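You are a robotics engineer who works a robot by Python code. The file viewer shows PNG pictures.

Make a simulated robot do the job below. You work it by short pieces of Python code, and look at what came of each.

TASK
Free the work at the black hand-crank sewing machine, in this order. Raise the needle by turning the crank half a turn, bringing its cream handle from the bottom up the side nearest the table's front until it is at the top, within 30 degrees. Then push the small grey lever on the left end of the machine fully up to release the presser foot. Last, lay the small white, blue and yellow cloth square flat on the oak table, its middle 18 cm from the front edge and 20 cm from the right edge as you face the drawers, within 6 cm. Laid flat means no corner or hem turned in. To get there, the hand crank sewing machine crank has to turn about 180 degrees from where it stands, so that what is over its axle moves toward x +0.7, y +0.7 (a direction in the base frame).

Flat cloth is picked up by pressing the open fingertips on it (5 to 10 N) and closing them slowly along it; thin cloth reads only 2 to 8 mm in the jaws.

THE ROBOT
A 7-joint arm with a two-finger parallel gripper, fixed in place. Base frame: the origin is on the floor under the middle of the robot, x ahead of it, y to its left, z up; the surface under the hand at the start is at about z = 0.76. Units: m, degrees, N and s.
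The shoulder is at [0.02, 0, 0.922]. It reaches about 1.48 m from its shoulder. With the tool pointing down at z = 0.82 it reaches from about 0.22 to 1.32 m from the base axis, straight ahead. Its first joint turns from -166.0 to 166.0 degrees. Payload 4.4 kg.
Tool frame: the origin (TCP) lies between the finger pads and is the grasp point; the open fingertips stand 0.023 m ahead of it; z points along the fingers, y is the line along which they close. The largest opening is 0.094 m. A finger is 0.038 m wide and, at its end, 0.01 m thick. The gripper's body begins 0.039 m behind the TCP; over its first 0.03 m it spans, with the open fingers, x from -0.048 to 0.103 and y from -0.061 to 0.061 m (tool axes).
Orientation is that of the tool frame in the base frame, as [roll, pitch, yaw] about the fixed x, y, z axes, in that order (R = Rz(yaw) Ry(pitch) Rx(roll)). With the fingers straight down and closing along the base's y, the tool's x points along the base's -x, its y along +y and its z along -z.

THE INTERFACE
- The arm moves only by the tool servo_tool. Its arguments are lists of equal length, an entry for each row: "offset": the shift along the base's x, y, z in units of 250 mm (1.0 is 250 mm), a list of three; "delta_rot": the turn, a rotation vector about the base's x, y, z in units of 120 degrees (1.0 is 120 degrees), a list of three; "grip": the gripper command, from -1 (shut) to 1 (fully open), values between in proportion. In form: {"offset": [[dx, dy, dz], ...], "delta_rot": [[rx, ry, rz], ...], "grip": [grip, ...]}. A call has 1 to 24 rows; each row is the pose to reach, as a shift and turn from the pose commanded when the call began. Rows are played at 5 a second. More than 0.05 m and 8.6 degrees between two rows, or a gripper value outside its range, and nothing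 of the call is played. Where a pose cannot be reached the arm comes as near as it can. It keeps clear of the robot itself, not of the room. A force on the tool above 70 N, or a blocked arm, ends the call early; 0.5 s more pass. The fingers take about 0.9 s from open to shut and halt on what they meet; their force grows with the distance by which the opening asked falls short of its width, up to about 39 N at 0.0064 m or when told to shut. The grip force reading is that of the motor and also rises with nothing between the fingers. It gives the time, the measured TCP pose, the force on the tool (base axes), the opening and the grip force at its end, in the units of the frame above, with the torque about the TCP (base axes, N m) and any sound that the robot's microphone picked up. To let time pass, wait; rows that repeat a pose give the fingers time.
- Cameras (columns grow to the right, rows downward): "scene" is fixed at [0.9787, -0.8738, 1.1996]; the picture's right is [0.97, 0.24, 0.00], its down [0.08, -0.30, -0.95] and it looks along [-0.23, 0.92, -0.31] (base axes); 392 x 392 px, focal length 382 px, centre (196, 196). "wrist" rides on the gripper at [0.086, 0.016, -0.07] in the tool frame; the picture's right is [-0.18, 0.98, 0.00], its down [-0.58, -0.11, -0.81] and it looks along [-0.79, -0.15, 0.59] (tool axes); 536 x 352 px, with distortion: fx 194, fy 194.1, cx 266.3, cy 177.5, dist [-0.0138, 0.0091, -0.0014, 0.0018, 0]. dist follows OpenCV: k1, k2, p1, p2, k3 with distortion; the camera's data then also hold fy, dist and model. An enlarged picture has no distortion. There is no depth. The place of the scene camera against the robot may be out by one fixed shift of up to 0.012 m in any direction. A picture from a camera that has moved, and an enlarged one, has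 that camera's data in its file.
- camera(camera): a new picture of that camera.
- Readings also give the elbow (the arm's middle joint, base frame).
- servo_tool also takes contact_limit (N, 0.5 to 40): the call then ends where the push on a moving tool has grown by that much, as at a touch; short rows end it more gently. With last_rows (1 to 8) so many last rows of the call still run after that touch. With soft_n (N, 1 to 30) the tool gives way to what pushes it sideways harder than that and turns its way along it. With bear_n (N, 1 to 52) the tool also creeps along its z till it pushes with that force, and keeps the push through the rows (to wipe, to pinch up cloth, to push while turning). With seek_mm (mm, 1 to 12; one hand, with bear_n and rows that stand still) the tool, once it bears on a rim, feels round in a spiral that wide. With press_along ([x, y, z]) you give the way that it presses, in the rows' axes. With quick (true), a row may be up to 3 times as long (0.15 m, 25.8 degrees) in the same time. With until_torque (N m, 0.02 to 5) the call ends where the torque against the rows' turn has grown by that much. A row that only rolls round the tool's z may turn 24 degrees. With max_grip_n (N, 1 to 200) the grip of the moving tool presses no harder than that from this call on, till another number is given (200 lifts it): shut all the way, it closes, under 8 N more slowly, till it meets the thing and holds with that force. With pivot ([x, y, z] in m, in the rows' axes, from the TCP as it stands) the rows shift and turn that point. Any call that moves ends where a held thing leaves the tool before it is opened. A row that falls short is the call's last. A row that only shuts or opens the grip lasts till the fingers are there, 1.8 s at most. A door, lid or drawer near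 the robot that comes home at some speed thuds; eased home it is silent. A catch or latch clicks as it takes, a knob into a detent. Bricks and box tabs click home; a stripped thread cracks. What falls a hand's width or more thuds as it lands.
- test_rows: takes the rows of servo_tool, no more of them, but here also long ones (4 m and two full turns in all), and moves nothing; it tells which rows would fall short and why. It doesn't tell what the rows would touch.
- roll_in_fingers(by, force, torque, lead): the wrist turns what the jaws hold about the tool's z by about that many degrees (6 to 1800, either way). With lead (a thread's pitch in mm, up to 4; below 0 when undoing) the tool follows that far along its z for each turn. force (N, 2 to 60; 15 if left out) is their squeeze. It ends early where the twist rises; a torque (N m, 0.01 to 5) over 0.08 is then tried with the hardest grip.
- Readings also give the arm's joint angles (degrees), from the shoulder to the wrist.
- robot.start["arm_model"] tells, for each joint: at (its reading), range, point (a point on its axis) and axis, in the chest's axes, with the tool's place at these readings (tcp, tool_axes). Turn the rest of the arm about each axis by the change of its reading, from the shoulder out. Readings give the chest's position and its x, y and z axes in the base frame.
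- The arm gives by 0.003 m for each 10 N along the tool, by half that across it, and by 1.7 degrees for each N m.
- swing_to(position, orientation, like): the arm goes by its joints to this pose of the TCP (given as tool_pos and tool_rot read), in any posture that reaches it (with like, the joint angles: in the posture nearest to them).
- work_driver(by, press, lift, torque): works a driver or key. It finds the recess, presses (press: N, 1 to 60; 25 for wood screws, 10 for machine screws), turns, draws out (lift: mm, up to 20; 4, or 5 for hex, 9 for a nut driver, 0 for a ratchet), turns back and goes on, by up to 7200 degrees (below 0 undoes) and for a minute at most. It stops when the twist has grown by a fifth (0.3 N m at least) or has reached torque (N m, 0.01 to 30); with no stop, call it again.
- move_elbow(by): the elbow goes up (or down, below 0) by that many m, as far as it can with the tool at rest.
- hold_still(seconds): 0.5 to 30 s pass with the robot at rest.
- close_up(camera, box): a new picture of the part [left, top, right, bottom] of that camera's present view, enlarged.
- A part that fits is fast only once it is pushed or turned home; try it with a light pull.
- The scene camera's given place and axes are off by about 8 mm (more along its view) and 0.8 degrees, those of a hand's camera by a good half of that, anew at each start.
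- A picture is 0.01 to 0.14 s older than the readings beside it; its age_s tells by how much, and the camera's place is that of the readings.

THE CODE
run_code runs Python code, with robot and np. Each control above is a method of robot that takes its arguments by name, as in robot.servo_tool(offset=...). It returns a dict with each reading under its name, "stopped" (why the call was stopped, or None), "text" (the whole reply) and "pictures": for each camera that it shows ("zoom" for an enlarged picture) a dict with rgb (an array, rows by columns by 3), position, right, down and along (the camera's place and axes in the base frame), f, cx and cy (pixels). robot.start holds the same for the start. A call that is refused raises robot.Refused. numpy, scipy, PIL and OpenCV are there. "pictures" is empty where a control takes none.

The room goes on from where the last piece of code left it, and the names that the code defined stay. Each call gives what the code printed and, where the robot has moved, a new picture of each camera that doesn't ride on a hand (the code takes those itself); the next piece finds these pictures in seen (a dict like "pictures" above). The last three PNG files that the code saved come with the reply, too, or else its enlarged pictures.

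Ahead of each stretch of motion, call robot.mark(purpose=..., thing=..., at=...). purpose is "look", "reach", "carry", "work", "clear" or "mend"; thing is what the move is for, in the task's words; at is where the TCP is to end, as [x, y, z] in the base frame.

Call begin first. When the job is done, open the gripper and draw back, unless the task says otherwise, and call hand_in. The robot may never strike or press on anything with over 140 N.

Request:
begin()

```text
The code runs in /workdir/runs/start0.
time: 0.0
tool_pos: [0.6099, 0.2219, 1.2521]
tool_rot: [-179.9, 0.0, -180.0]
ft_force: [0.2, 0.8, 0.2]
torque: [0.0, -0.02, 0.0]
gripper_width: 0.0941
grasp_force: 0.1
joint angles: [-20.6, -7.6, 11.3, 105.6, 0.0, 70.6, 20.6]
elbow: [0.0428, 0.0091, 1.5907]
chest position: [0.0001, -0.0001, 0.9225]
chest axes: [[1.0, 0.0, 0.0], [0.0, 1.0, 0.0], [0.0, 0.0, 1.0]]
at 0 s; pictures: scene
```

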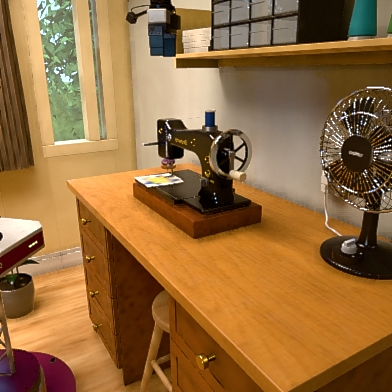

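```python
from PIL import Image
import cv2
print(robot.start.keys())
print(robot.start['arm_model'])
print(robot.start['text'])
def save(p,name,scale=1):
    im=Image.fromarray(p['rgb'].astype(np.uint8))
    if scale!=1: im=im.resize((int(im.width*scale),int(im.height*scale)),Image.LANCZOS)
    im.save(name)
w0=robot.camera(camera='wrist')
print(w0['text'])
p=w0['pictures']['wrist']; print({k:v for k,v in p.items() if k!='rgb'})
save(p,'w0.png',2)
s0=robot.camera(camera='scene')['pictures']['scene']; save(s0,'s0.png',2.5)
z=robot.close_up(camera='scene',box=[120,95,270,245]); print(z['text'])
zs0=z['pictures']['zoom']; print({k:v for k,v in zs0.items() if k!='rgb'}, zs0['rgb'].shape); save(zs0,'z0.png')
```

```text
dict_keys(['stopped', 'text', 'time', 'tool_pos', 'tool_rot', 'ft_force', 'torque', 'gripper_width', 'grasp_force', 'joint angles', 'elbow', 'chest position', 'chest axes', 'pictures', 'arm_model'])
{'at': [-20.63, -7.58, 11.34, 105.64, 0.0, 70.57, 20.64], 'range': [[-164.0, 164.0], [-84.0, 118.0], [-26.0, 95.0], [2.0, 147.0], [-164.0, 164.0], [-115.0, 115.0], [-172.0, 172.0]], 'point': [[0.02, 0.0, -0.2219], [0.02, 0.0, 0.0], [-0.0217, -0.0157, 0.335], [0.0447, 0.0093, 0.6691], [0.2362, 0.0814, 0.6489], [0.6108, 0.2224, 0.508], [0.6108, 0.2224, 0.438]], 'axis': [[0.0, 0.0, -1.0], [-0.3523, 0.9359, 0.0], [-0.3523, 0.9359, 0.0], [-0.3523, 0.9359, 0.0], [0.8828, 0.3323, -0.3321], [-0.3523, 0.9359, -0.0001], [0.0006, 0.0002, -1.0]], 'slides': [False, False, False, False, False, False, False], 'tcp': [0.6109, 0.2224, 0.331], 'tool_axes': [[-1.0, 0.0003, -0.0006], [0.0003, 1.0, 0.0002], [0.0006, 0.0002, -1.0]]}
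time: 0.0
tool_pos: [0.6099, 0.2219, 1.2521]
tool_rot: [-179.9, 0.0, -180.0]
ft_force: [0.2, 0.8, 0.2]
torque: [0.0, -0.02, 0.0]
gripper_width: 0.0941
grasp_force: 0.1
joint angles: [-20.6, -7.6, 11.3, 105.6, 0.0, 70.6, 20.6]
elbow: [0.0428, 0.0091, 1.5907]
chest position: [0.0001, -0.0001, 0.9225]
chest axes: [[1.0, 0.0, 0.0], [0.0, 1.0, 0.0], [0.0, 0.0, 1.0]]
taken
{'position': array([0.5237, 0.2397, 1.3226]), 'right': array([ 0.1855,  0.9827, -0.0013]), 'down': array([ 0.5814, -0.1087,  0.8063]), 'along': array([ 0.7922, -0.1504, -0.5915]), 'f': 194.0, 'cx': 266.3, 'cy': 177.5, 'fy': 194.1, 'dist': array([-0.0138,  0.0091, -0.0014,  0.0018,  0.    ]), 'model': 'radial', 'age_s': 0.024}
2.61 times; it has an f, cx and cy of its own
{'position': array([ 0.9787, -0.8738,  1.1996]), 'right': array([0.9696, 0.2448, 0.    ]), 'down': array([ 0.0762, -0.3017, -0.9504]), 'along': array([-0.2326,  0.9214, -0.3112]), 'f': 997.5, 'cx': 198.6, 'cy': 263.9, 'age_s': 0.093} (392, 392, 3)
at 0 s; pictures: w0.png, s0.png, z0.png
```

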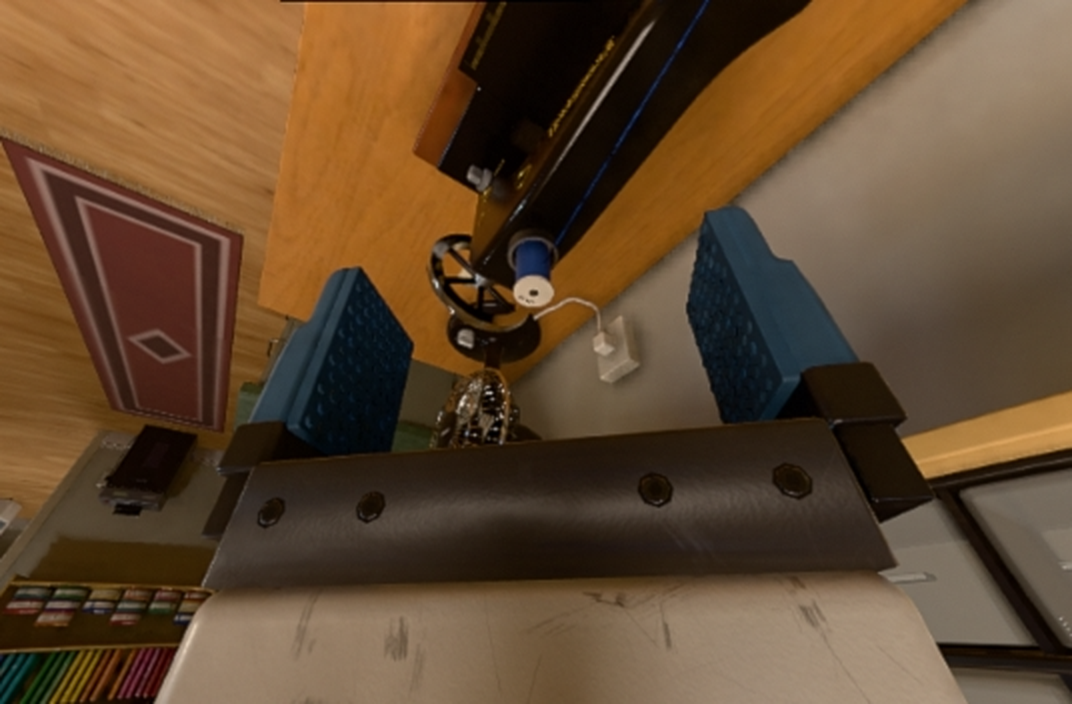

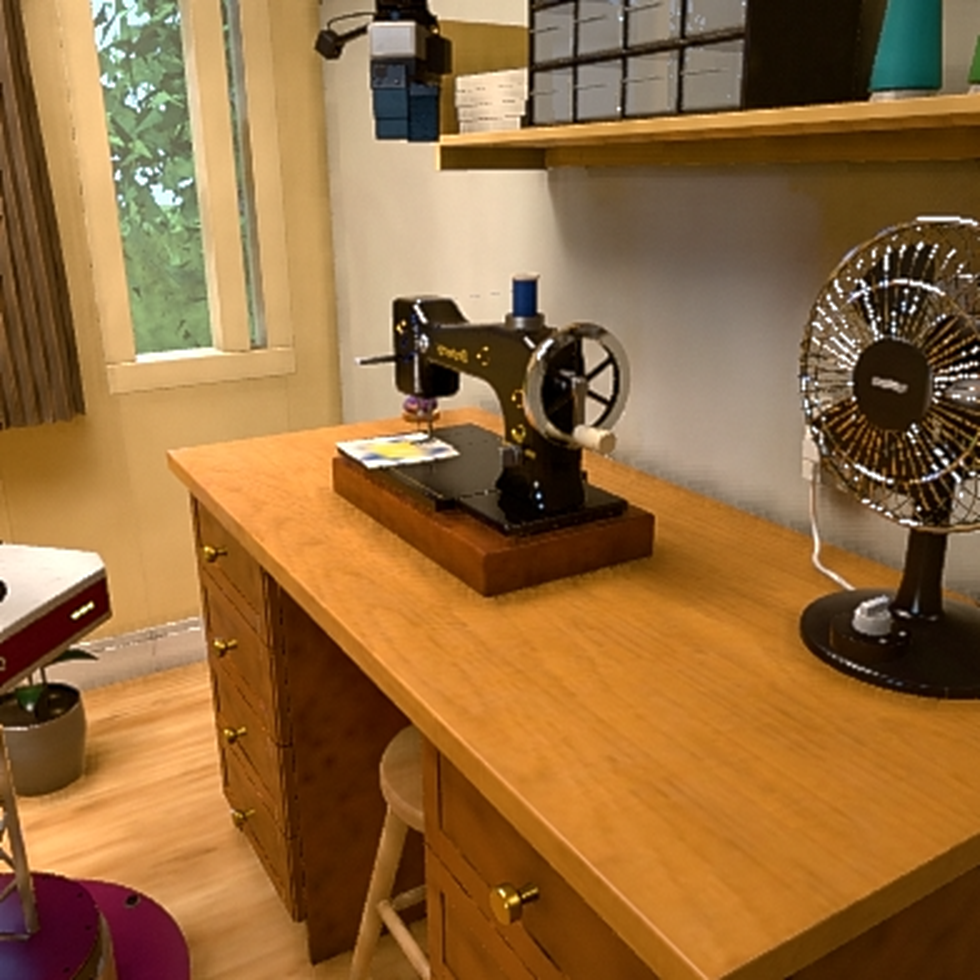

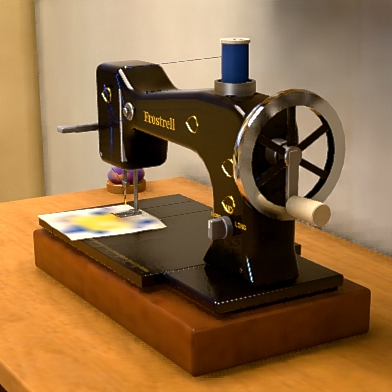

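```python
def zoom(cam,box,name=None,scale=2):
    p=robot.close_up(camera=cam,box=box)['pictures']['zoom']
    if name: save(p,name,scale)
    return p
def ray(p,u,v):
    if 'dist' in p and p.get('dist') is not None:
        K=np.array([[p['f'],0,p['cx']],[0,p.get('fy',p['f']),p['cy']],[0,0,1]])
        x,y=cv2.undistortPoints(np.array([[[u,v]]],float),K,np.array(p['dist']))[0,0]
    else:
        x=(u-p['cx'])/p['f']; y=(v-p['cy'])/p.get('fy',p['f'])
    d=x*np.array(p['right'])+y*np.array(p['down'])+np.array(p['along'])
    return np.array(p['position']), d/np.linalg.norm(d)
def onz(p,u,v,z):
    o,d=ray(p,u,v); return o+d*(z-o[2])/d[2]
def proj(p,X):
    X=np.array(X,float)-p['position']; x=X@p['right'];y=X@p['down'];z=X@p['along']
    if 'dist' in p and p.get('dist') is not None:
        K=np.array([[p['f'],0,p['cx']],[0,p.get('fy',p['f']),p['cy']],[0,0,1]])
        return cv2.projectPoints(np.array([[x,y,z]]),np.zeros(3),np.zeros(3),K,np.array(p['dist']))[0][0,0]
    return np.array([p['cx']+p['f']*x/z,p['cy']+p.get('fy',p['f'])*y/z])
def tri(*rs):
    A=np.zeros((3,3));b=np.zeros(3)
    for o,d in rs:
        M=np.eye(3)-np.outer(d,d);A+=M;b+=M@o
    X=np.linalg.solve(A,b)
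    return X,[float(np.linalg.norm(np.cross(X-o,d))) for o,d in rs]
np.set_printoptions(precision=4,suppress=True)
za=zoom('scene',[130,125,195,190],'za.png',2.5)
zb=zoom('scene',[195,120,260,185],'zb.png',2.5)
zw=zoom('wrist',[190,60,330,200],'zw.png',2)
print(zw['rgb'].shape, {k:v for k,v in zw.items() if k!='rgb'})
```

```text
(351, 536, 3) {'position': array([0.5237, 0.2397, 1.3226]), 'right': array([ 0.1855,  0.9827, -0.0013]), 'down': array([ 0.5814, -0.1087,  0.8063]), 'along': array([ 0.7922, -0.1504, -0.5915]), 'f': 485.0, 'cx': 284.3, 'cy': 294.4, 'age_s': 0.024}
at 0 s; pictures: za.png, zb.png, zw.png
```

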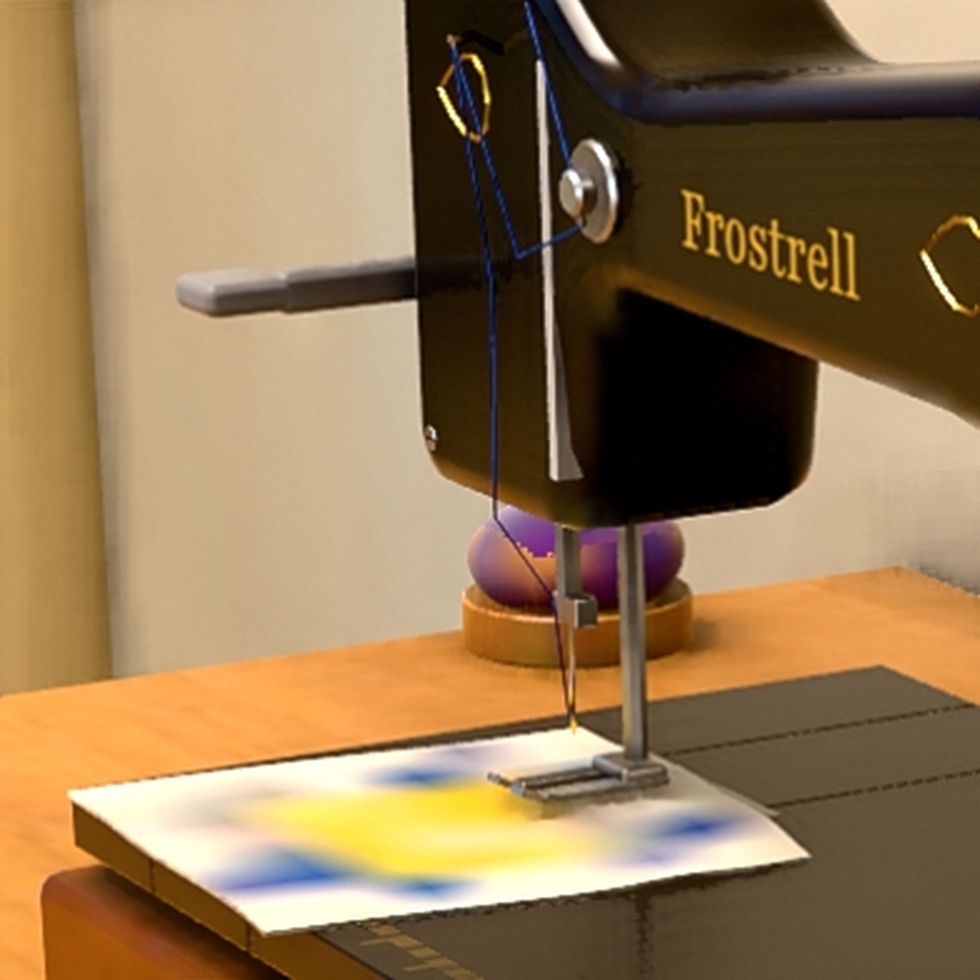

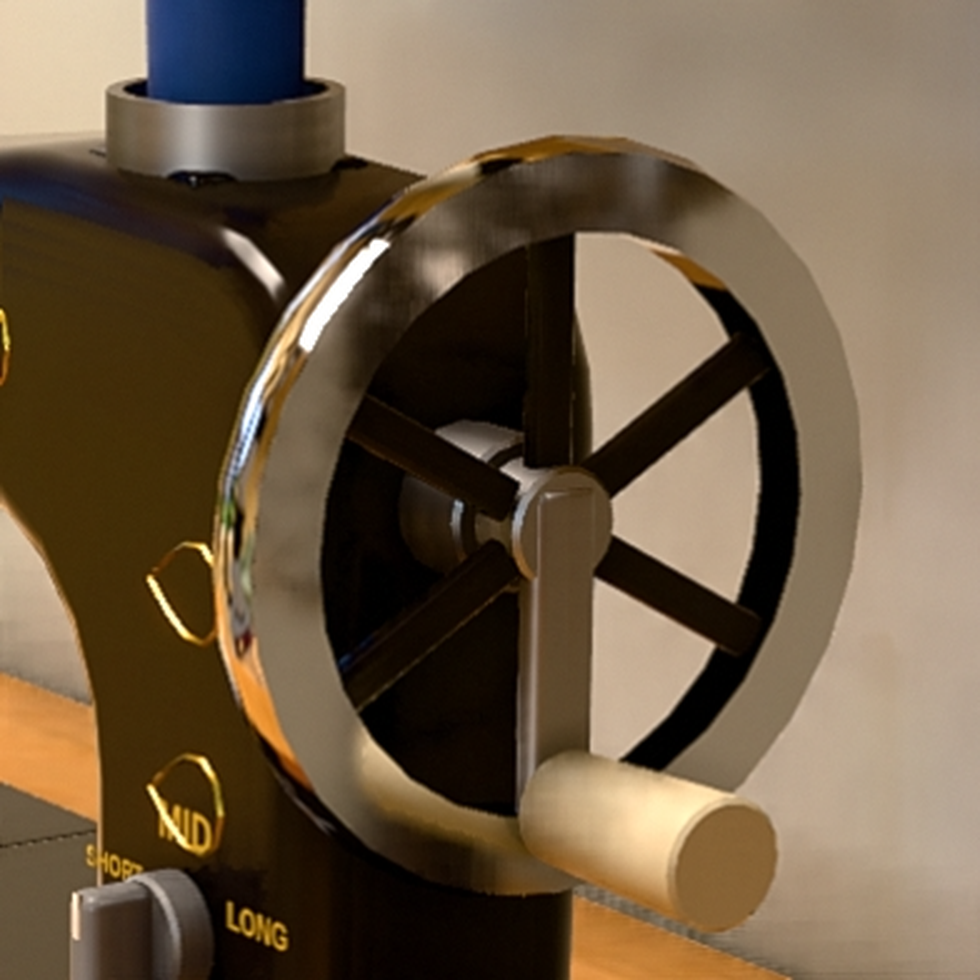

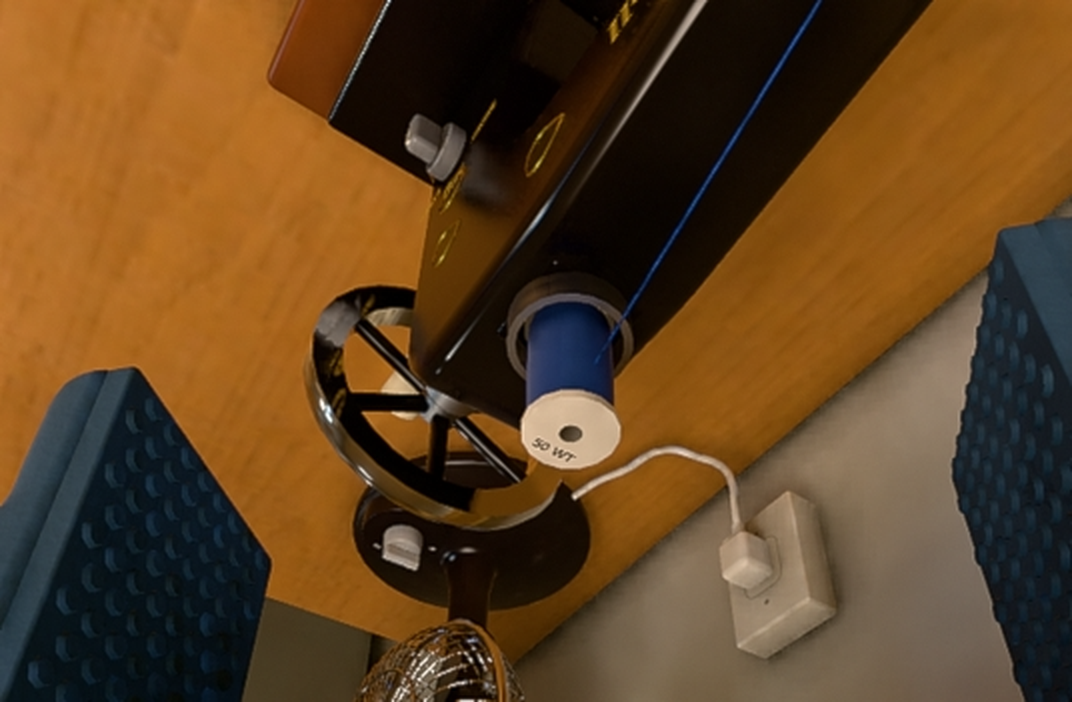

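```python
W0=w0['pictures']['wrist']
print('spool top',tri(ray(zw,570/2,433/2),ray(zs0,235.5,39.5)))
print('base FR top',tri(ray(zw,269/2,82/2),ray(zs0,191,341)))
print('bed FR top',tri(ray(zw,331/2,120/2),ray(zs0,218,305)))
zc=zoom('scene',[250,320,392,392],'zc.png',2.5)
zd=zoom('scene',[55,150,155,250],'zd.png',2.5)
zw2=zoom('wrist',[100,0,260,200],'zw2.png',2)
print(zc['rgb'].shape,zw2['rgb'].shape)
```

```text
spool top (array([0.7478, 0.1981, 1.0939]), [0.0016867832027761078, 0.0016867832027762147])
base FR top (array([0.7416, 0.0379, 0.8087]), [0.0009905033659246124, 0.0009905033659244862])
bed FR top (array([0.7579, 0.0722, 0.8356]), [0.0028414674652436768, 0.002841467465243709])
(392, 392, 3) (351, 536, 3)
at 0 s; pictures: zc.png, zd.png, zw2.png
```

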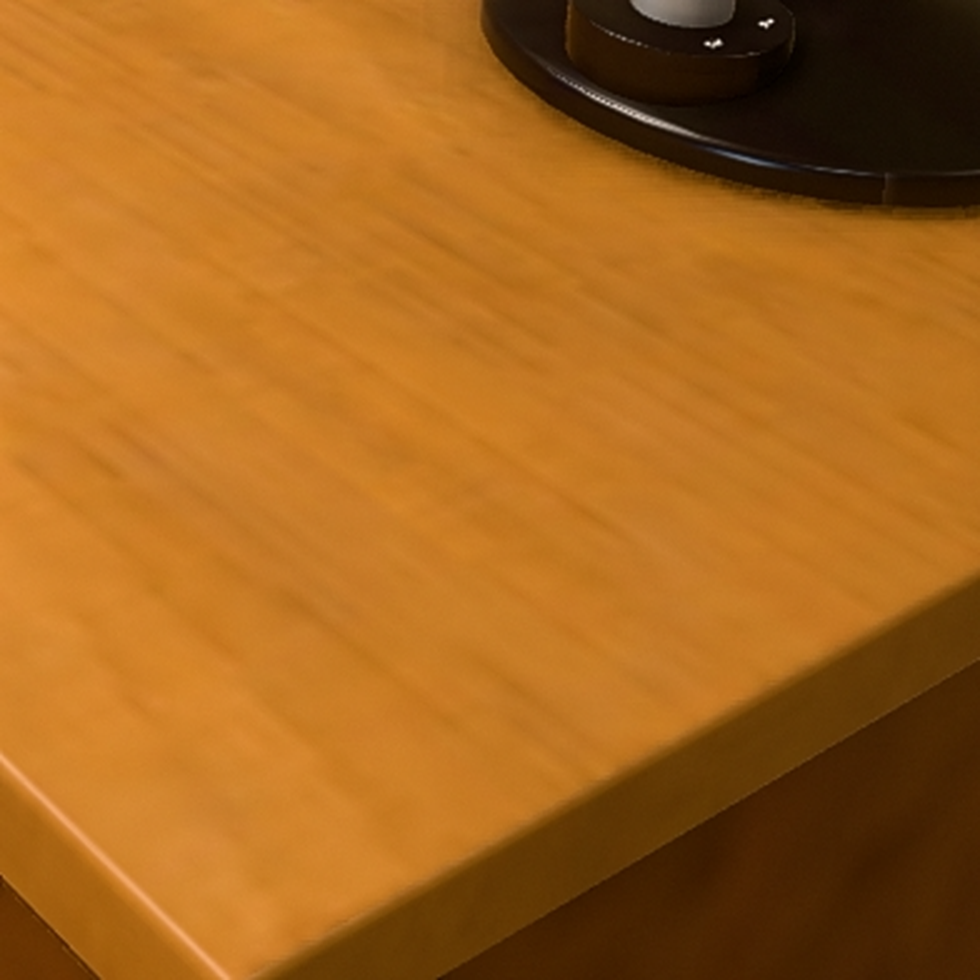

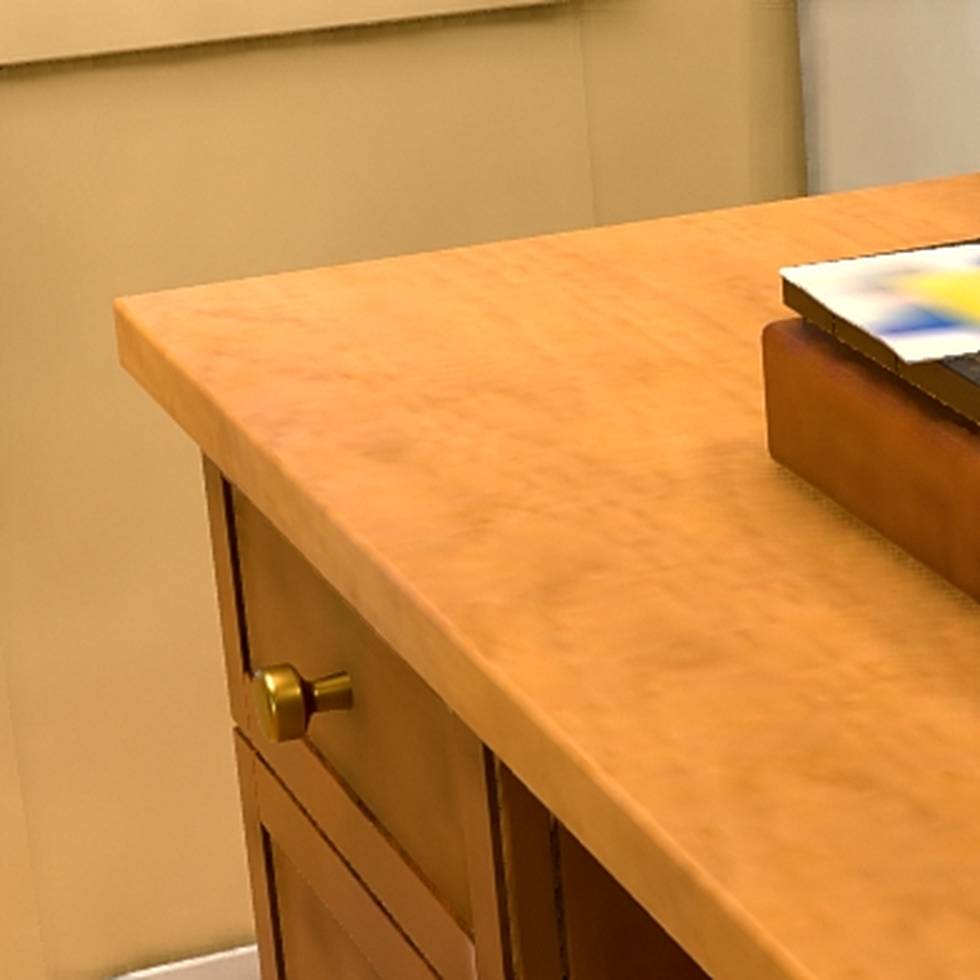

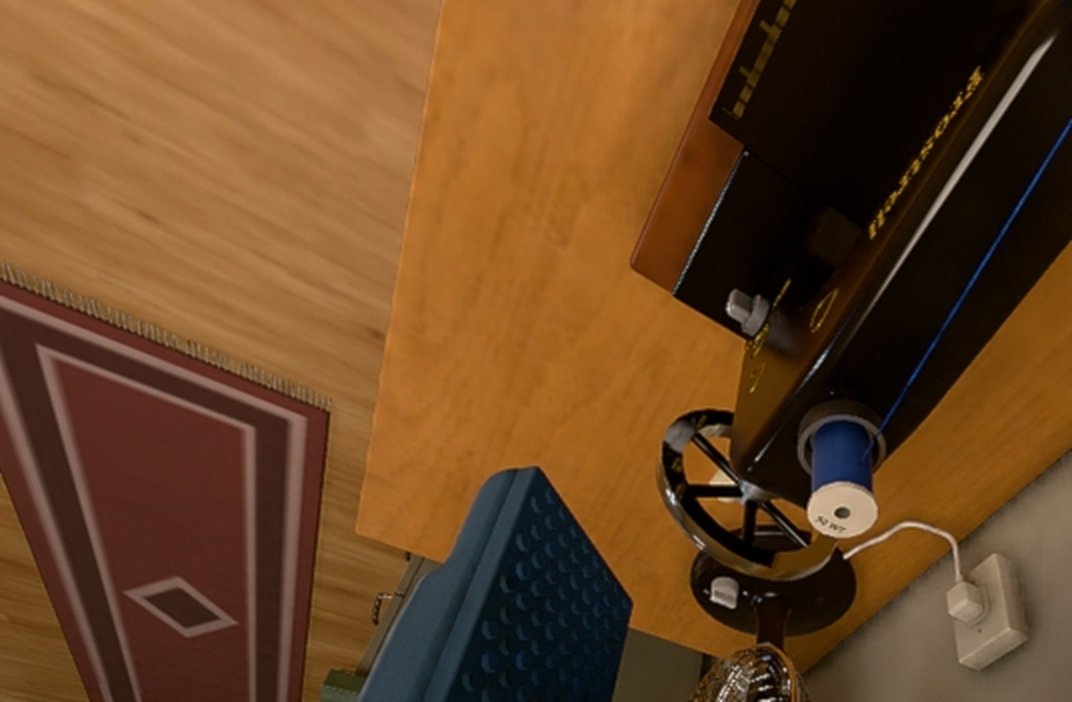

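```python
print('corner',tri(ray(zw2,356/2,532/2),ray(zc,238/2.5,987/2.5)))
for z in (0.75,0.76):
    FR=onz(zc,238/2.5,987/2.5,z); FL=onz(zd,118/2.5,299/2.5,z); R2=onz(zc,980/2.5,570/2.5,z)
    print(z,FR,FL,R2, np.linalg.norm(FR-FL), np.degrees(np.arctan2(*(FR-FL)[[1,0]])), np.degrees(np.arctan2(*(R2-FR)[[1,0]])))
    a=onz(zw2,356/2,532/2,z); b=onz(zw2,443/2,0,z); c=onz(zw2,700/2,652/2,z)
    print(' wrist',a,b,c,np.degrees(np.arctan2(*(a-b)[[1,0]])), np.degrees(np.arctan2(*(c-a)[[1,0]])))
    # machine base
    A=onz(zs0,192,377,z);B=onz(zs0,36,266,z);C=onz(zs0,369,332,z)
    print(' base',A,B,C,np.linalg.norm(A-B),np.linalg.norm(A-C),np.degrees(np.arctan2(*(A-B)[[1,0]])), np.degrees(np.arctan2(*(C-A)[[1,0]])))
```

```text
corner (array([ 0.9933, -0.4304,  0.7655]), [0.0027341972080097404, 0.002734197208009819])
0.75 [ 0.9964 -0.4126  0.75  ] [0.0498 0.5294 0.75  ] [ 1.1807 -0.2255  0.75  ] 1.3354447431277254 -44.86339360448687 45.43328392127744
 wrist [ 1.0031 -0.4487  0.75  ] [ 0.5891 -0.0305  0.75  ] [ 1.3284 -0.131   0.75  ] -45.29699312573703 44.323371634324054
 base [0.7315 0.0765 0.75  ] [0.4181 0.3907 0.75  ] [0.9049 0.2531 0.75  ] 0.4436849223237951 0.24744768829815636 -45.07401552373567 45.51675840502298
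0.76 [ 0.996  -0.4229  0.76  ] [0.0705 0.4982 0.76  ] [ 1.1762 -0.24    0.76  ] 1.3057417906560234 -44.86339360448688 45.43328392127747
 wrist [ 0.9947 -0.4367  0.76  ] [ 0.588  -0.0257  0.76  ] [ 1.3144 -0.1245  0.76  ] -45.29699312573704 44.32337163432405
 base [0.737  0.0554 0.76  ] [0.4306 0.3626 0.76  ] [0.9065 0.228  0.76  ] 0.43381648543936907 0.24194395857622222 -45.07401552373566 45.51675840502299
at 0 s; pictures: none, as the robot has not moved
```

```python
from scipy.spatial.transform import Rotation as Rot
U=np.array([1,-1,0])/2**.5; V=np.array([1,1,0])/2**.5; Z=np.array([0,0,1.])
def uvz(X): X=np.array(X); return np.array([X@U,X@V,X[2]])
def xyz(u,v,z): return u*U+v*V+z*Z
def Rm(r): return Rot.from_euler('xyz',r,degrees=True).as_matrix()
zg=zoom('scene',[120,0,185,65])
def overlay(p,pts,name,scale=2.5,lines=()):
    im=np.array(Image.fromarray(p['rgb'].astype(np.uint8)).resize((int(p['rgb'].shape[1]*scale),int(p['rgb'].shape[0]*scale)),Image.LANCZOS))
    for X in pts:
        q=proj(p,X)*scale
        cv2.drawMarker(im,(int(round(q[0])),int(round(q[1]))),(0,255,0),cv2.MARKER_CROSS,12,1)
    for L in lines:
        q=np.array([proj(p,X)*scale for X in L]).round().astype(np.int32)
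        cv2.polylines(im,[q],False,(0,255,0),1)
    Image.fromarray(im).save(name)
P0=np.array(robot.start['tool_pos']);R0=Rm(robot.start['tool_rot'])
tips=[P0+R0@np.array([sx*0.019,sy*y,0.023]) for sx in(-1,1) for sy in(-1,1) for y in (0.047,0.057)]
overlay(zg,tips+[P0,P0+R0@np.array([0.086,0.016,-0.07])],'zg.png')
overlay(W0,tips+[P0],'w0o.png',2)
ze=zoom('scene',[135,95,215,175],'ze.png',2.5)
S0=s0
print('fan',uvz(onz(S0,800/2.5,630/2.5,0.765)),uvz(onz(S0,940/2.5,697/2.5,0.76)),uvz(onz(S0,850/2.5,680/2.5,0.76)), 'corner',uvz([0.995,-0.428,0.76]))
```

```text
fan [0.7213 0.7904 0.765 ] [0.8712 0.8027 0.76  ] [0.8097 0.7587 0.76  ] corner [1.0062 0.4009 0.76  ]
at 0 s; pictures: zg.png, w0o.png, ze.png
```

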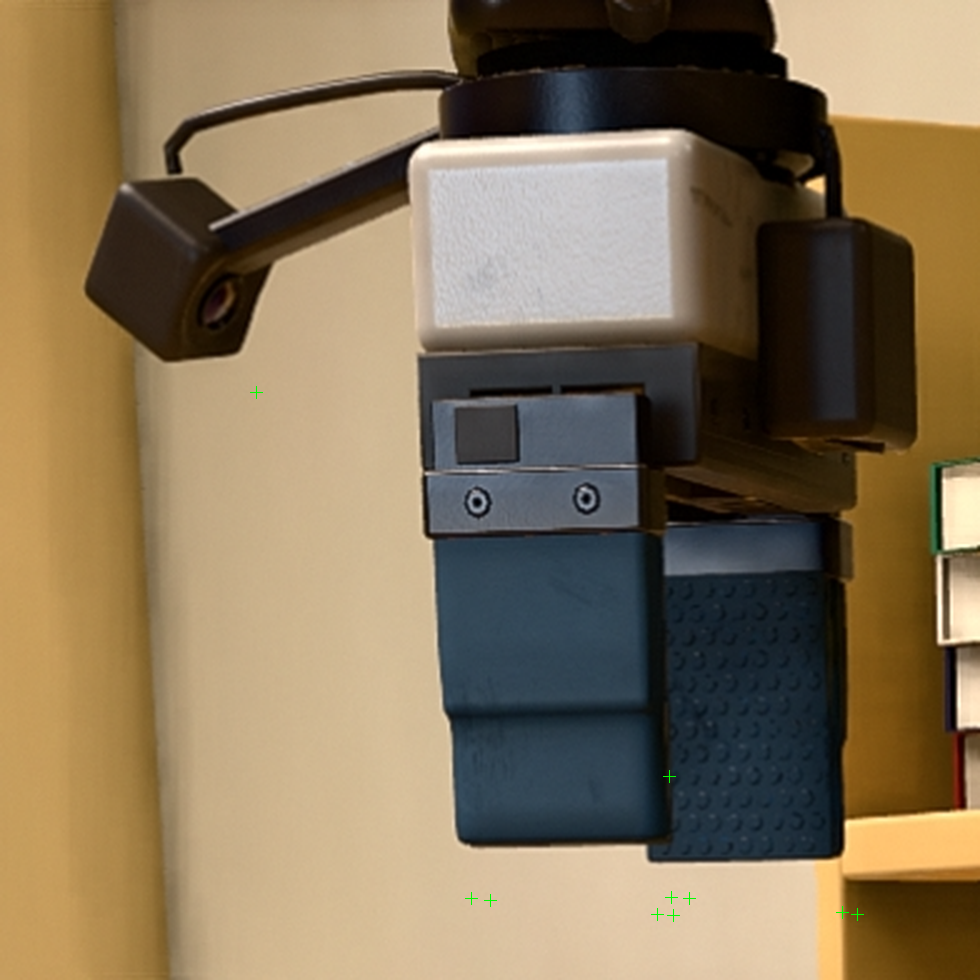

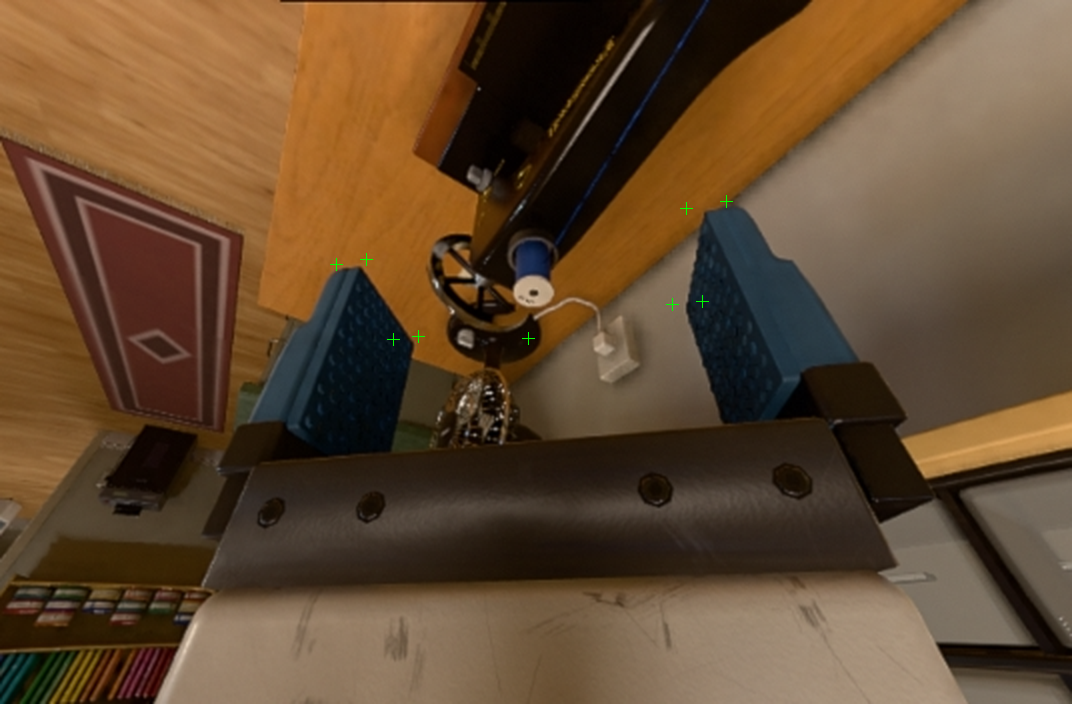

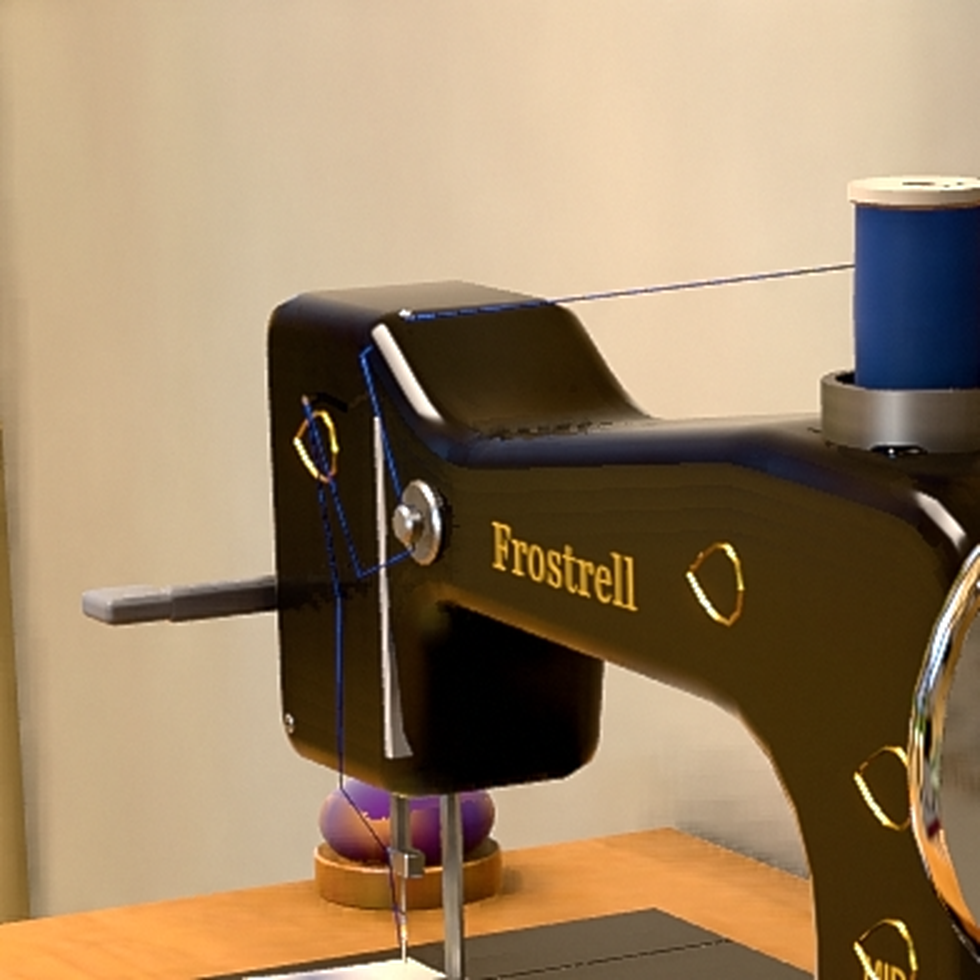

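```python
from scipy.optimize import least_squares
def isscene(p): return np.linalg.norm(np.array(p['position'])-[0.9787,-0.8738,1.1996])<0.01
def corr(p,cal=None):
    cal=CAL if cal is None else cal
    c=cal[:6] if isscene(p) else cal[6:12]
    A=np.array([p['right'],p['down'],p['along']]).T
    A2=A@Rot.from_rotvec(c[3:]).as_matrix()
    q=dict(p); q['position']=np.array(p['position'])+A@c[:3]; q['right'],q['down'],q['along']=A2.T
    return q
known=[] # (pic,u,v,X)
tp=lambda x,y:P0+R0@np.array([x,y,0.023])
known+= [(zg,457/2.5,843/2.5,tp(0.019,-0.0575)),(zg,655/2.5,842/2.5,tp(-0.019,-0.0575)),(zg,647/2.5,860/2.5,tp(0.019,0.049)),(zg,843/2.5,859/2.5,tp(-0.019,0.0575))]
pts={ 'spool':[(zw,570/2,433/2),(ze,922/2.5,183/2.5)],
 'baseFR':[(zw,269/2,82/2),(zs0,191,341)],
 'corner':[(zw2,356/2,532/2),(zc,238/2.5,987/2.5)],
 'hub':[(zw,440/2,405/2),(zb,545/2.5,519/2.5)],
 'bedFR':[(zw2,709/2,118/2),(zs0,141,275)],
}
zfix={'corner':(0.76,0.003)}
def BA(verbose=True):
    global CAL,PT
    names=list(pts)
    X0=np.concatenate([np.zeros(12)]+[tri(*[ray(*o) for o in pts[n]])[0] for n in names])
    sig=np.array([.005,.005,.008]+[np.radians(.5)]*3+[.003,.003,.004]+[np.radians(.3)]*3)
    def res(x):
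        r=list(x[:12]/sig)
        cache={}
        def C(p):
            if id(p) not in cache: cache[id(p)]=corr(p,x[:12])
            return cache[id(p)]
        def e(p,u,v,X):
            q=C(p); d=np.linalg.norm(X-q['position'])
            s=np.hypot(0.7,0.0007*p['f']/d)
            return (proj(q,X)-[u,v])/s
        for p,u,v,X in known: r+=list(e(p,u,v,X)/1.5)
        for i,n in enumerate(names):
            X=x[12+3*i:15+3*i]
            for p,u,v in pts[n]: r+=list(e(p,u,v,X))
            if n in zfix: r.append((X[2]-zfix[n][0])/zfix[n][1])
        return np.array(r)
    s=least_squares(res,X0,loss='soft_l1',x_scale=0.01)
    CAL=s.x[:12]; PT={n:s.x[12+3*i:15+3*i] for i,n in enumerate(names)}
    if verbose:
        print('cal scene',CAL[:3],np.degrees(CAL[3:6]),'wrist',CAL[6:9],np.degrees(CAL[9:]),'cost',s.cost)
        for n in names: print(n,uvz(PT[n]),[np.round(proj(corr(p),PT[n])-[u,v],1) for p,u,v in pts[n]])
BA()
def onv(p,u,v,val,ax=V):
    o,d=ray(corr(p),u,v); return o+d*(val-o@ax)/(d@ax)
vh=uvz(PT['hub'])[1]
for n,(a,b) in dict(hubface=(568,525),hend=(727,866),hroot=(568,808),hendtop=(730,801),hendbot=(724,931),wtop=(590,152),wbot=(530,893)).items():
    print(n,uvz(onv(zb,a/2.5,b/2.5,vh)))
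```

```text
cal scene [-0.0013  0.0027 -0.0005] [-0.3644  0.1667  0.0801] wrist [ 0.0002 -0.001   0.0008] [ 0.0141  0.148  -0.1177] cost 4.243216481551605
spool [0.3918 0.6715 1.0861] [array([-0., -0.]), array([ 0., -0.])]
baseFR [0.5017 0.5526 0.8   ] [array([-0.5, -0.8]), array([ 2.7, -0.3])]
corner [1.0109 0.3985 0.7605] [array([0.3, 0.4]), array([-0.3,  0.2])]
hub [0.4987 0.6701 0.9788] [array([-0.1, -0.1]), array([ 0.2, -0.1])]
bedFR [0.3718 0.5599 0.8309] [array([0.3, 0.5]), array([-1.1,  0.2])]
hubface [0.5055 0.6701 0.9789]
hend [0.5543 0.6701 0.9282]
hroot [0.5081 0.6701 0.9279]
hendtop [0.5544 0.6701 0.9398]
hendbot [0.5542 0.6701 0.9165]
wtop [0.5086 0.6701 1.045 ]
wbot [0.4974 0.6701 0.9095]
at 0 s; pictures: none, as the robot has not moved
```

```python
AM=robot.start['arm_model']; CH=np.array(robot.start['chest position'])
def fk(q,all=False):
    R=np.eye(3);t=np.zeros(3);P=[]
    for i in range(7):
        a=np.array(AM['axis'][i]);a/=np.linalg.norm(a);p=np.array(AM['point'][i])
        P.append(R@p+t+CH)
        Ri=Rot.from_rotvec(a*np.radians(q[i]-AM['at'][i])).as_matrix()
        t=t+R@(p-Ri@p);R=R@Ri
    X=R@np.array(AM['tcp'])+t+CH; Rt=R@np.array(AM['tool_axes']).T
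    return (X,Rt,P) if all else (X,Rt)
lo=np.array(AM['range'])[:,0];hi=np.array(AM['range'])[:,1]
def ik(X,R,q0):
    def r(q):
        x,Rt=fk(q); return np.r_[(x-X)*1000,np.degrees(Rot.from_matrix(Rt@R.T).as_rotvec())*3,(q-q0)*0.01]
    s=least_squares(r,np.clip(q0,lo+.01,hi-.01),bounds=(lo,hi)); f=r(s.x)
    return s.x,np.linalg.norm(f[:3]),np.linalg.norm(f[3:6])/3
def frame(z,x):
    z=np.array(z,float);z/=np.linalg.norm(z);x=np.array(x,float);x=x-z*(x@z);x/=np.linalg.norm(x)
    return np.array([x,np.cross(z,x),z]).T
q0=np.array(robot.start['joint angles'])
def rad(th): th=np.radians(th); return -Z*np.cos(th)-V*np.sin(th)
from scipy.spatial.transform import Slerp
def ikpath(Xa,Ra,Xb,Rb,q,n=12):
    sl=Slerp([0,1],Rot.from_matrix([Ra,Rb]))
    for s in np.linspace(0,1,n)[1:]:
        q,e1,e2=ik(Xa+(Xb-Xa)*s,sl(s).as_matrix(),q)
    return q
for sgn in (1,-1):
    print('camera', 'outward' if sgn>0 else 'inward')
    q=ikpath(P0,R0,xyz(0.6,0.67,0.928),frame(-U,sgn*rad(0)),q0)
    print('pre',ik(xyz(0.6,0.67,0.928),frame(-U,sgn*rad(0)),q))
    for th in range(0,181,30):
        q,e1,e2=ik(xyz(0.545,0.67,0.979)+0.051*rad(th),frame(-U,sgn*rad(th)),q); print(th,q.round(0),round(e1,1),round(e2,1))
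```

```text
camera outward
pre (array([   4.714 ,   50.3286,   -8.2259,   93.7137,   50.4801,  115.    ,
       -147.5186]), np.float64(4.580914933527508), np.float64(7.151352239915632))
0 [   2.   48.   -8.   98.   51.  115. -149.] 2.6 4.1
30 [   4.   47.   -8.  101.   50.  115. -120.] 2.8 4.2
60 [  4.  45.  -8. 102.  49. 115. -90.] 3.3 4.9
90 [  5.  43.  -8. 103.  49. 115. -59.] 4.1 6.1
120 [  5.  42.  -8. 102.  51. 115. -27.] 4.8 7.2
150 [  4.  41.  -8. 101.  53. 115.   5.] 5.2 8.0
180 [  3.  42.  -8.  98.  54. 115.  37.] 5.2 8.3
camera inward
pre (array([  4.7121,  50.3251,  -8.2251,  93.7104,  50.4844, 115.    ,
        32.4876]), np.float64(4.582348382516835), np.float64(7.15415372591213))
0 [  2.  48.  -8.  98.  51. 115.  31.] 2.6 4.1
30 [  4.  47.  -8. 101.  50. 115.  60.] 2.8 4.2
60 [  4.  45.  -8. 102.  49. 115.  90.] 3.3 4.9
90 [  5.  43.  -8. 103.  49. 115. 121.] 4.1 6.1
120 [  5.  42.  -8. 102.  51. 115. 153.] 4.8 7.2
150 [  4.  41.  -8. 101.  49. 115. 172.] 12.8 14.0
180 [  2.  42.  -8.  98.  41. 115. 172.] 33.3 41.1
at 0 s; pictures: none, as the robot has not moved
```

```python
zf=zoom('scene',[200,85,392,285],'zf.png',2.5)
zwf=zoom('wrist',[200,150,290,230],'zwf.png',2)
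zf2=zoom('scene',[300,100,392,200],'zf2.png',2.5)
```

```text
at 0 s; pictures: zf.png, zwf.png, zf2.png
```

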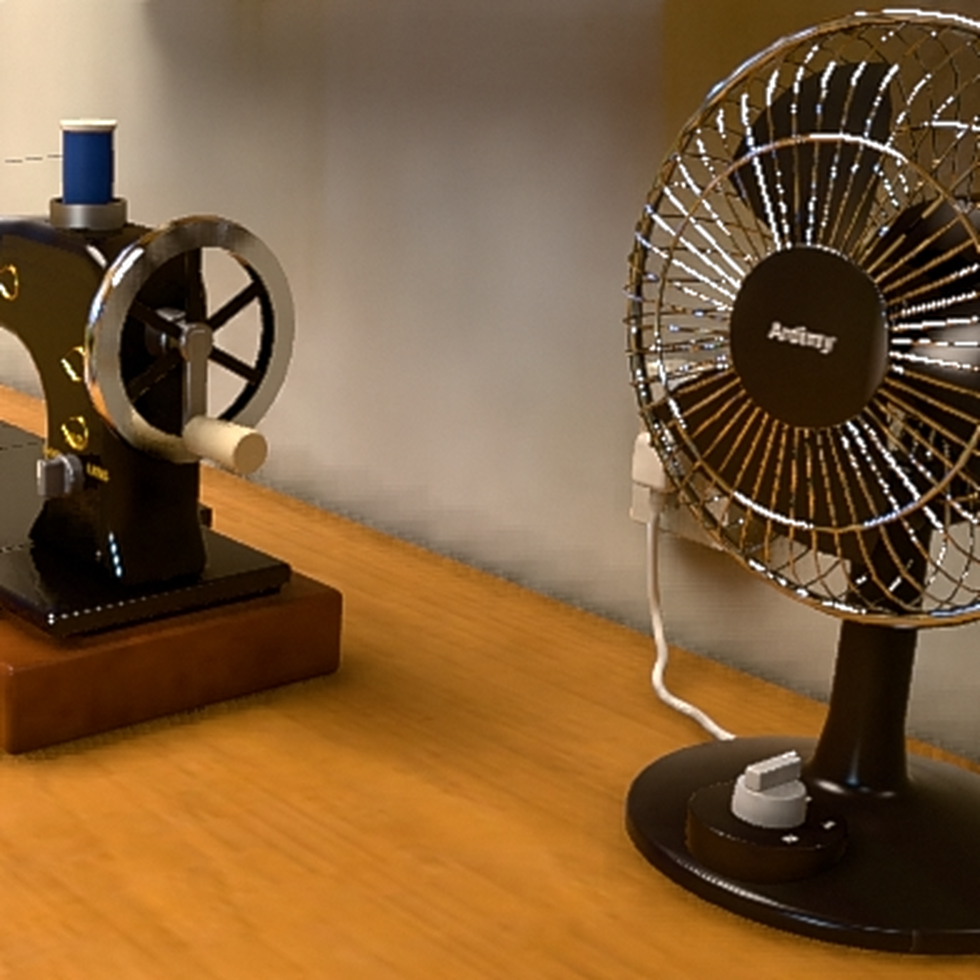

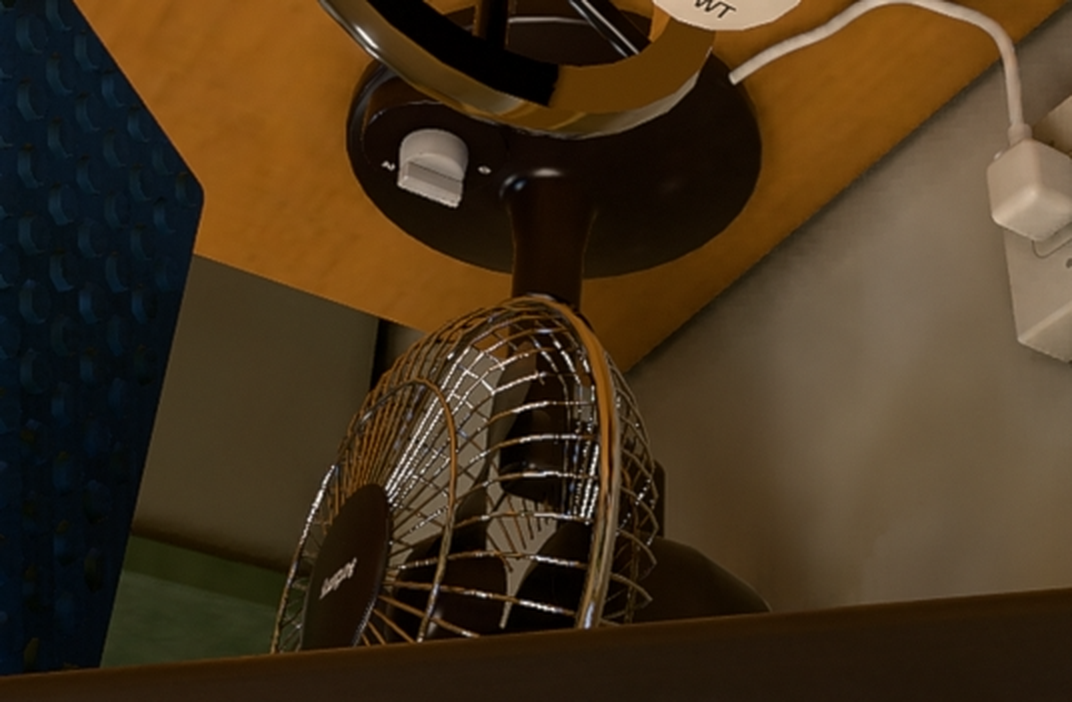

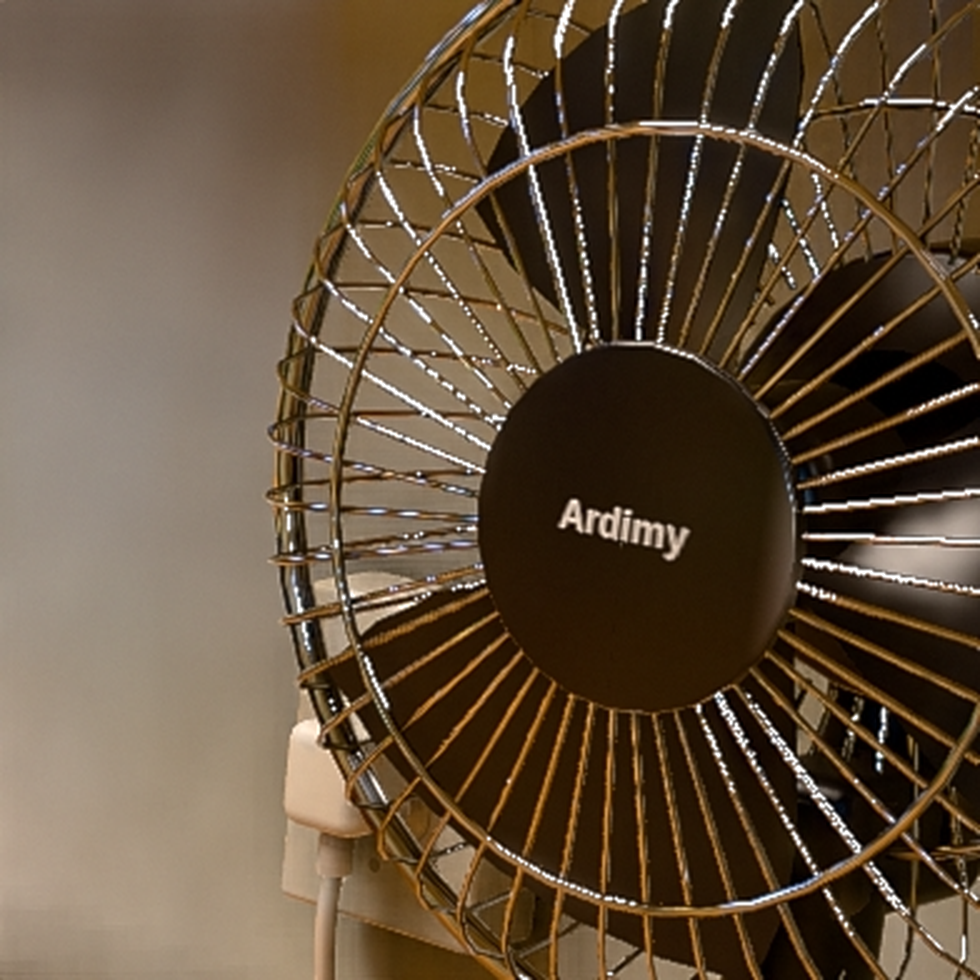

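```python
pts['fanlogo']=[(zwf,338/2,578/2),(zf2,624/2.5,527/2.5)]
pts['fanknob']=[(zwf,430/2,191/2),(zf,774/2.5,760/2.5)]
BA()
c=uvz(PT['fanlogo'])
for vv in (c[1]+0.02,c[1]+0.04,c[1]+0.06,c[1]+0.08):
    print(vv,uvz(onv(zf,630/2.5,320/2.5,vv)),uvz(onv(zwf,600/2,600/2,vv)))
# shelf
print('wall',uvz(onz(corr(zwf),628/2,372/2,0.76)))
for vv in (0.75,0.8,0.85): print('shelf',uvz(onv(S0,440/2.5,145/2.5,vv)),uvz(onv(S0,978/2.5,112/2.5,vv)),uvz(onv(W0,900/2,433/2,vv)))
```

```text
cal scene [-0.0014  0.0013 -0.0004] [-0.4257  0.1738  0.0719] wrist [ 0.0002 -0.0012  0.0018] [ 0.0212  0.1924 -0.0836] cost 5.0705433804771465
spool [0.3915 0.6716 1.0862] [array([0. , 0.1]), array([-0.1,  0.1])]
baseFR [0.5013 0.5533 0.8   ] [array([-0.5, -0.8]), array([ 3.1, -0.3])]
corner [1.0099 0.3995 0.76  ] [array([0.2, 0.4]), array([-0.3,  0.1])]
hub [0.4981 0.6704 0.979 ] [array([-0. , -0.1]), array([ 0.1, -0.1])]
bedFR [0.3716 0.5604 0.831 ] [array([0.3, 0.3]), array([-0.7,  0.1])]
fanlogo [0.8057 0.7684 1.0272] [array([-0.1, -0.7]), array([ 0.3, -0.6])]
fanknob [0.8072 0.7869 0.823 ] [array([0.2, 0.6]), array([-0.4,  0.4])]
0.78836849319487 [0.695  0.7884 1.0125] [0.6303 0.7884 1.0973]
0.80836849319487 [0.6778 0.8084 1.0073] [0.6649 0.8084 1.0793]
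0.82836849319487 [0.6606 0.8284 1.0021] [0.6995 0.8284 1.0613]
0.84836849319487 [0.6434 0.8484 0.9969] [0.7341 0.8484 1.0434]
wall [0.9789 1.0023 0.76  ]
shelf [0.0464 0.75   1.2316] [0.8612 0.75   1.2376] [0.2377 0.75   1.2516]
shelf [-0.0469  0.8     1.234 ] [0.8281 0.8    1.2405] [0.2464 0.8    1.2352]
shelf [-0.1401  0.85    1.2364] [0.795  0.85   1.2433] [0.255  0.85   1.2188]
at 0 s; pictures: none, as the robot has not moved
```

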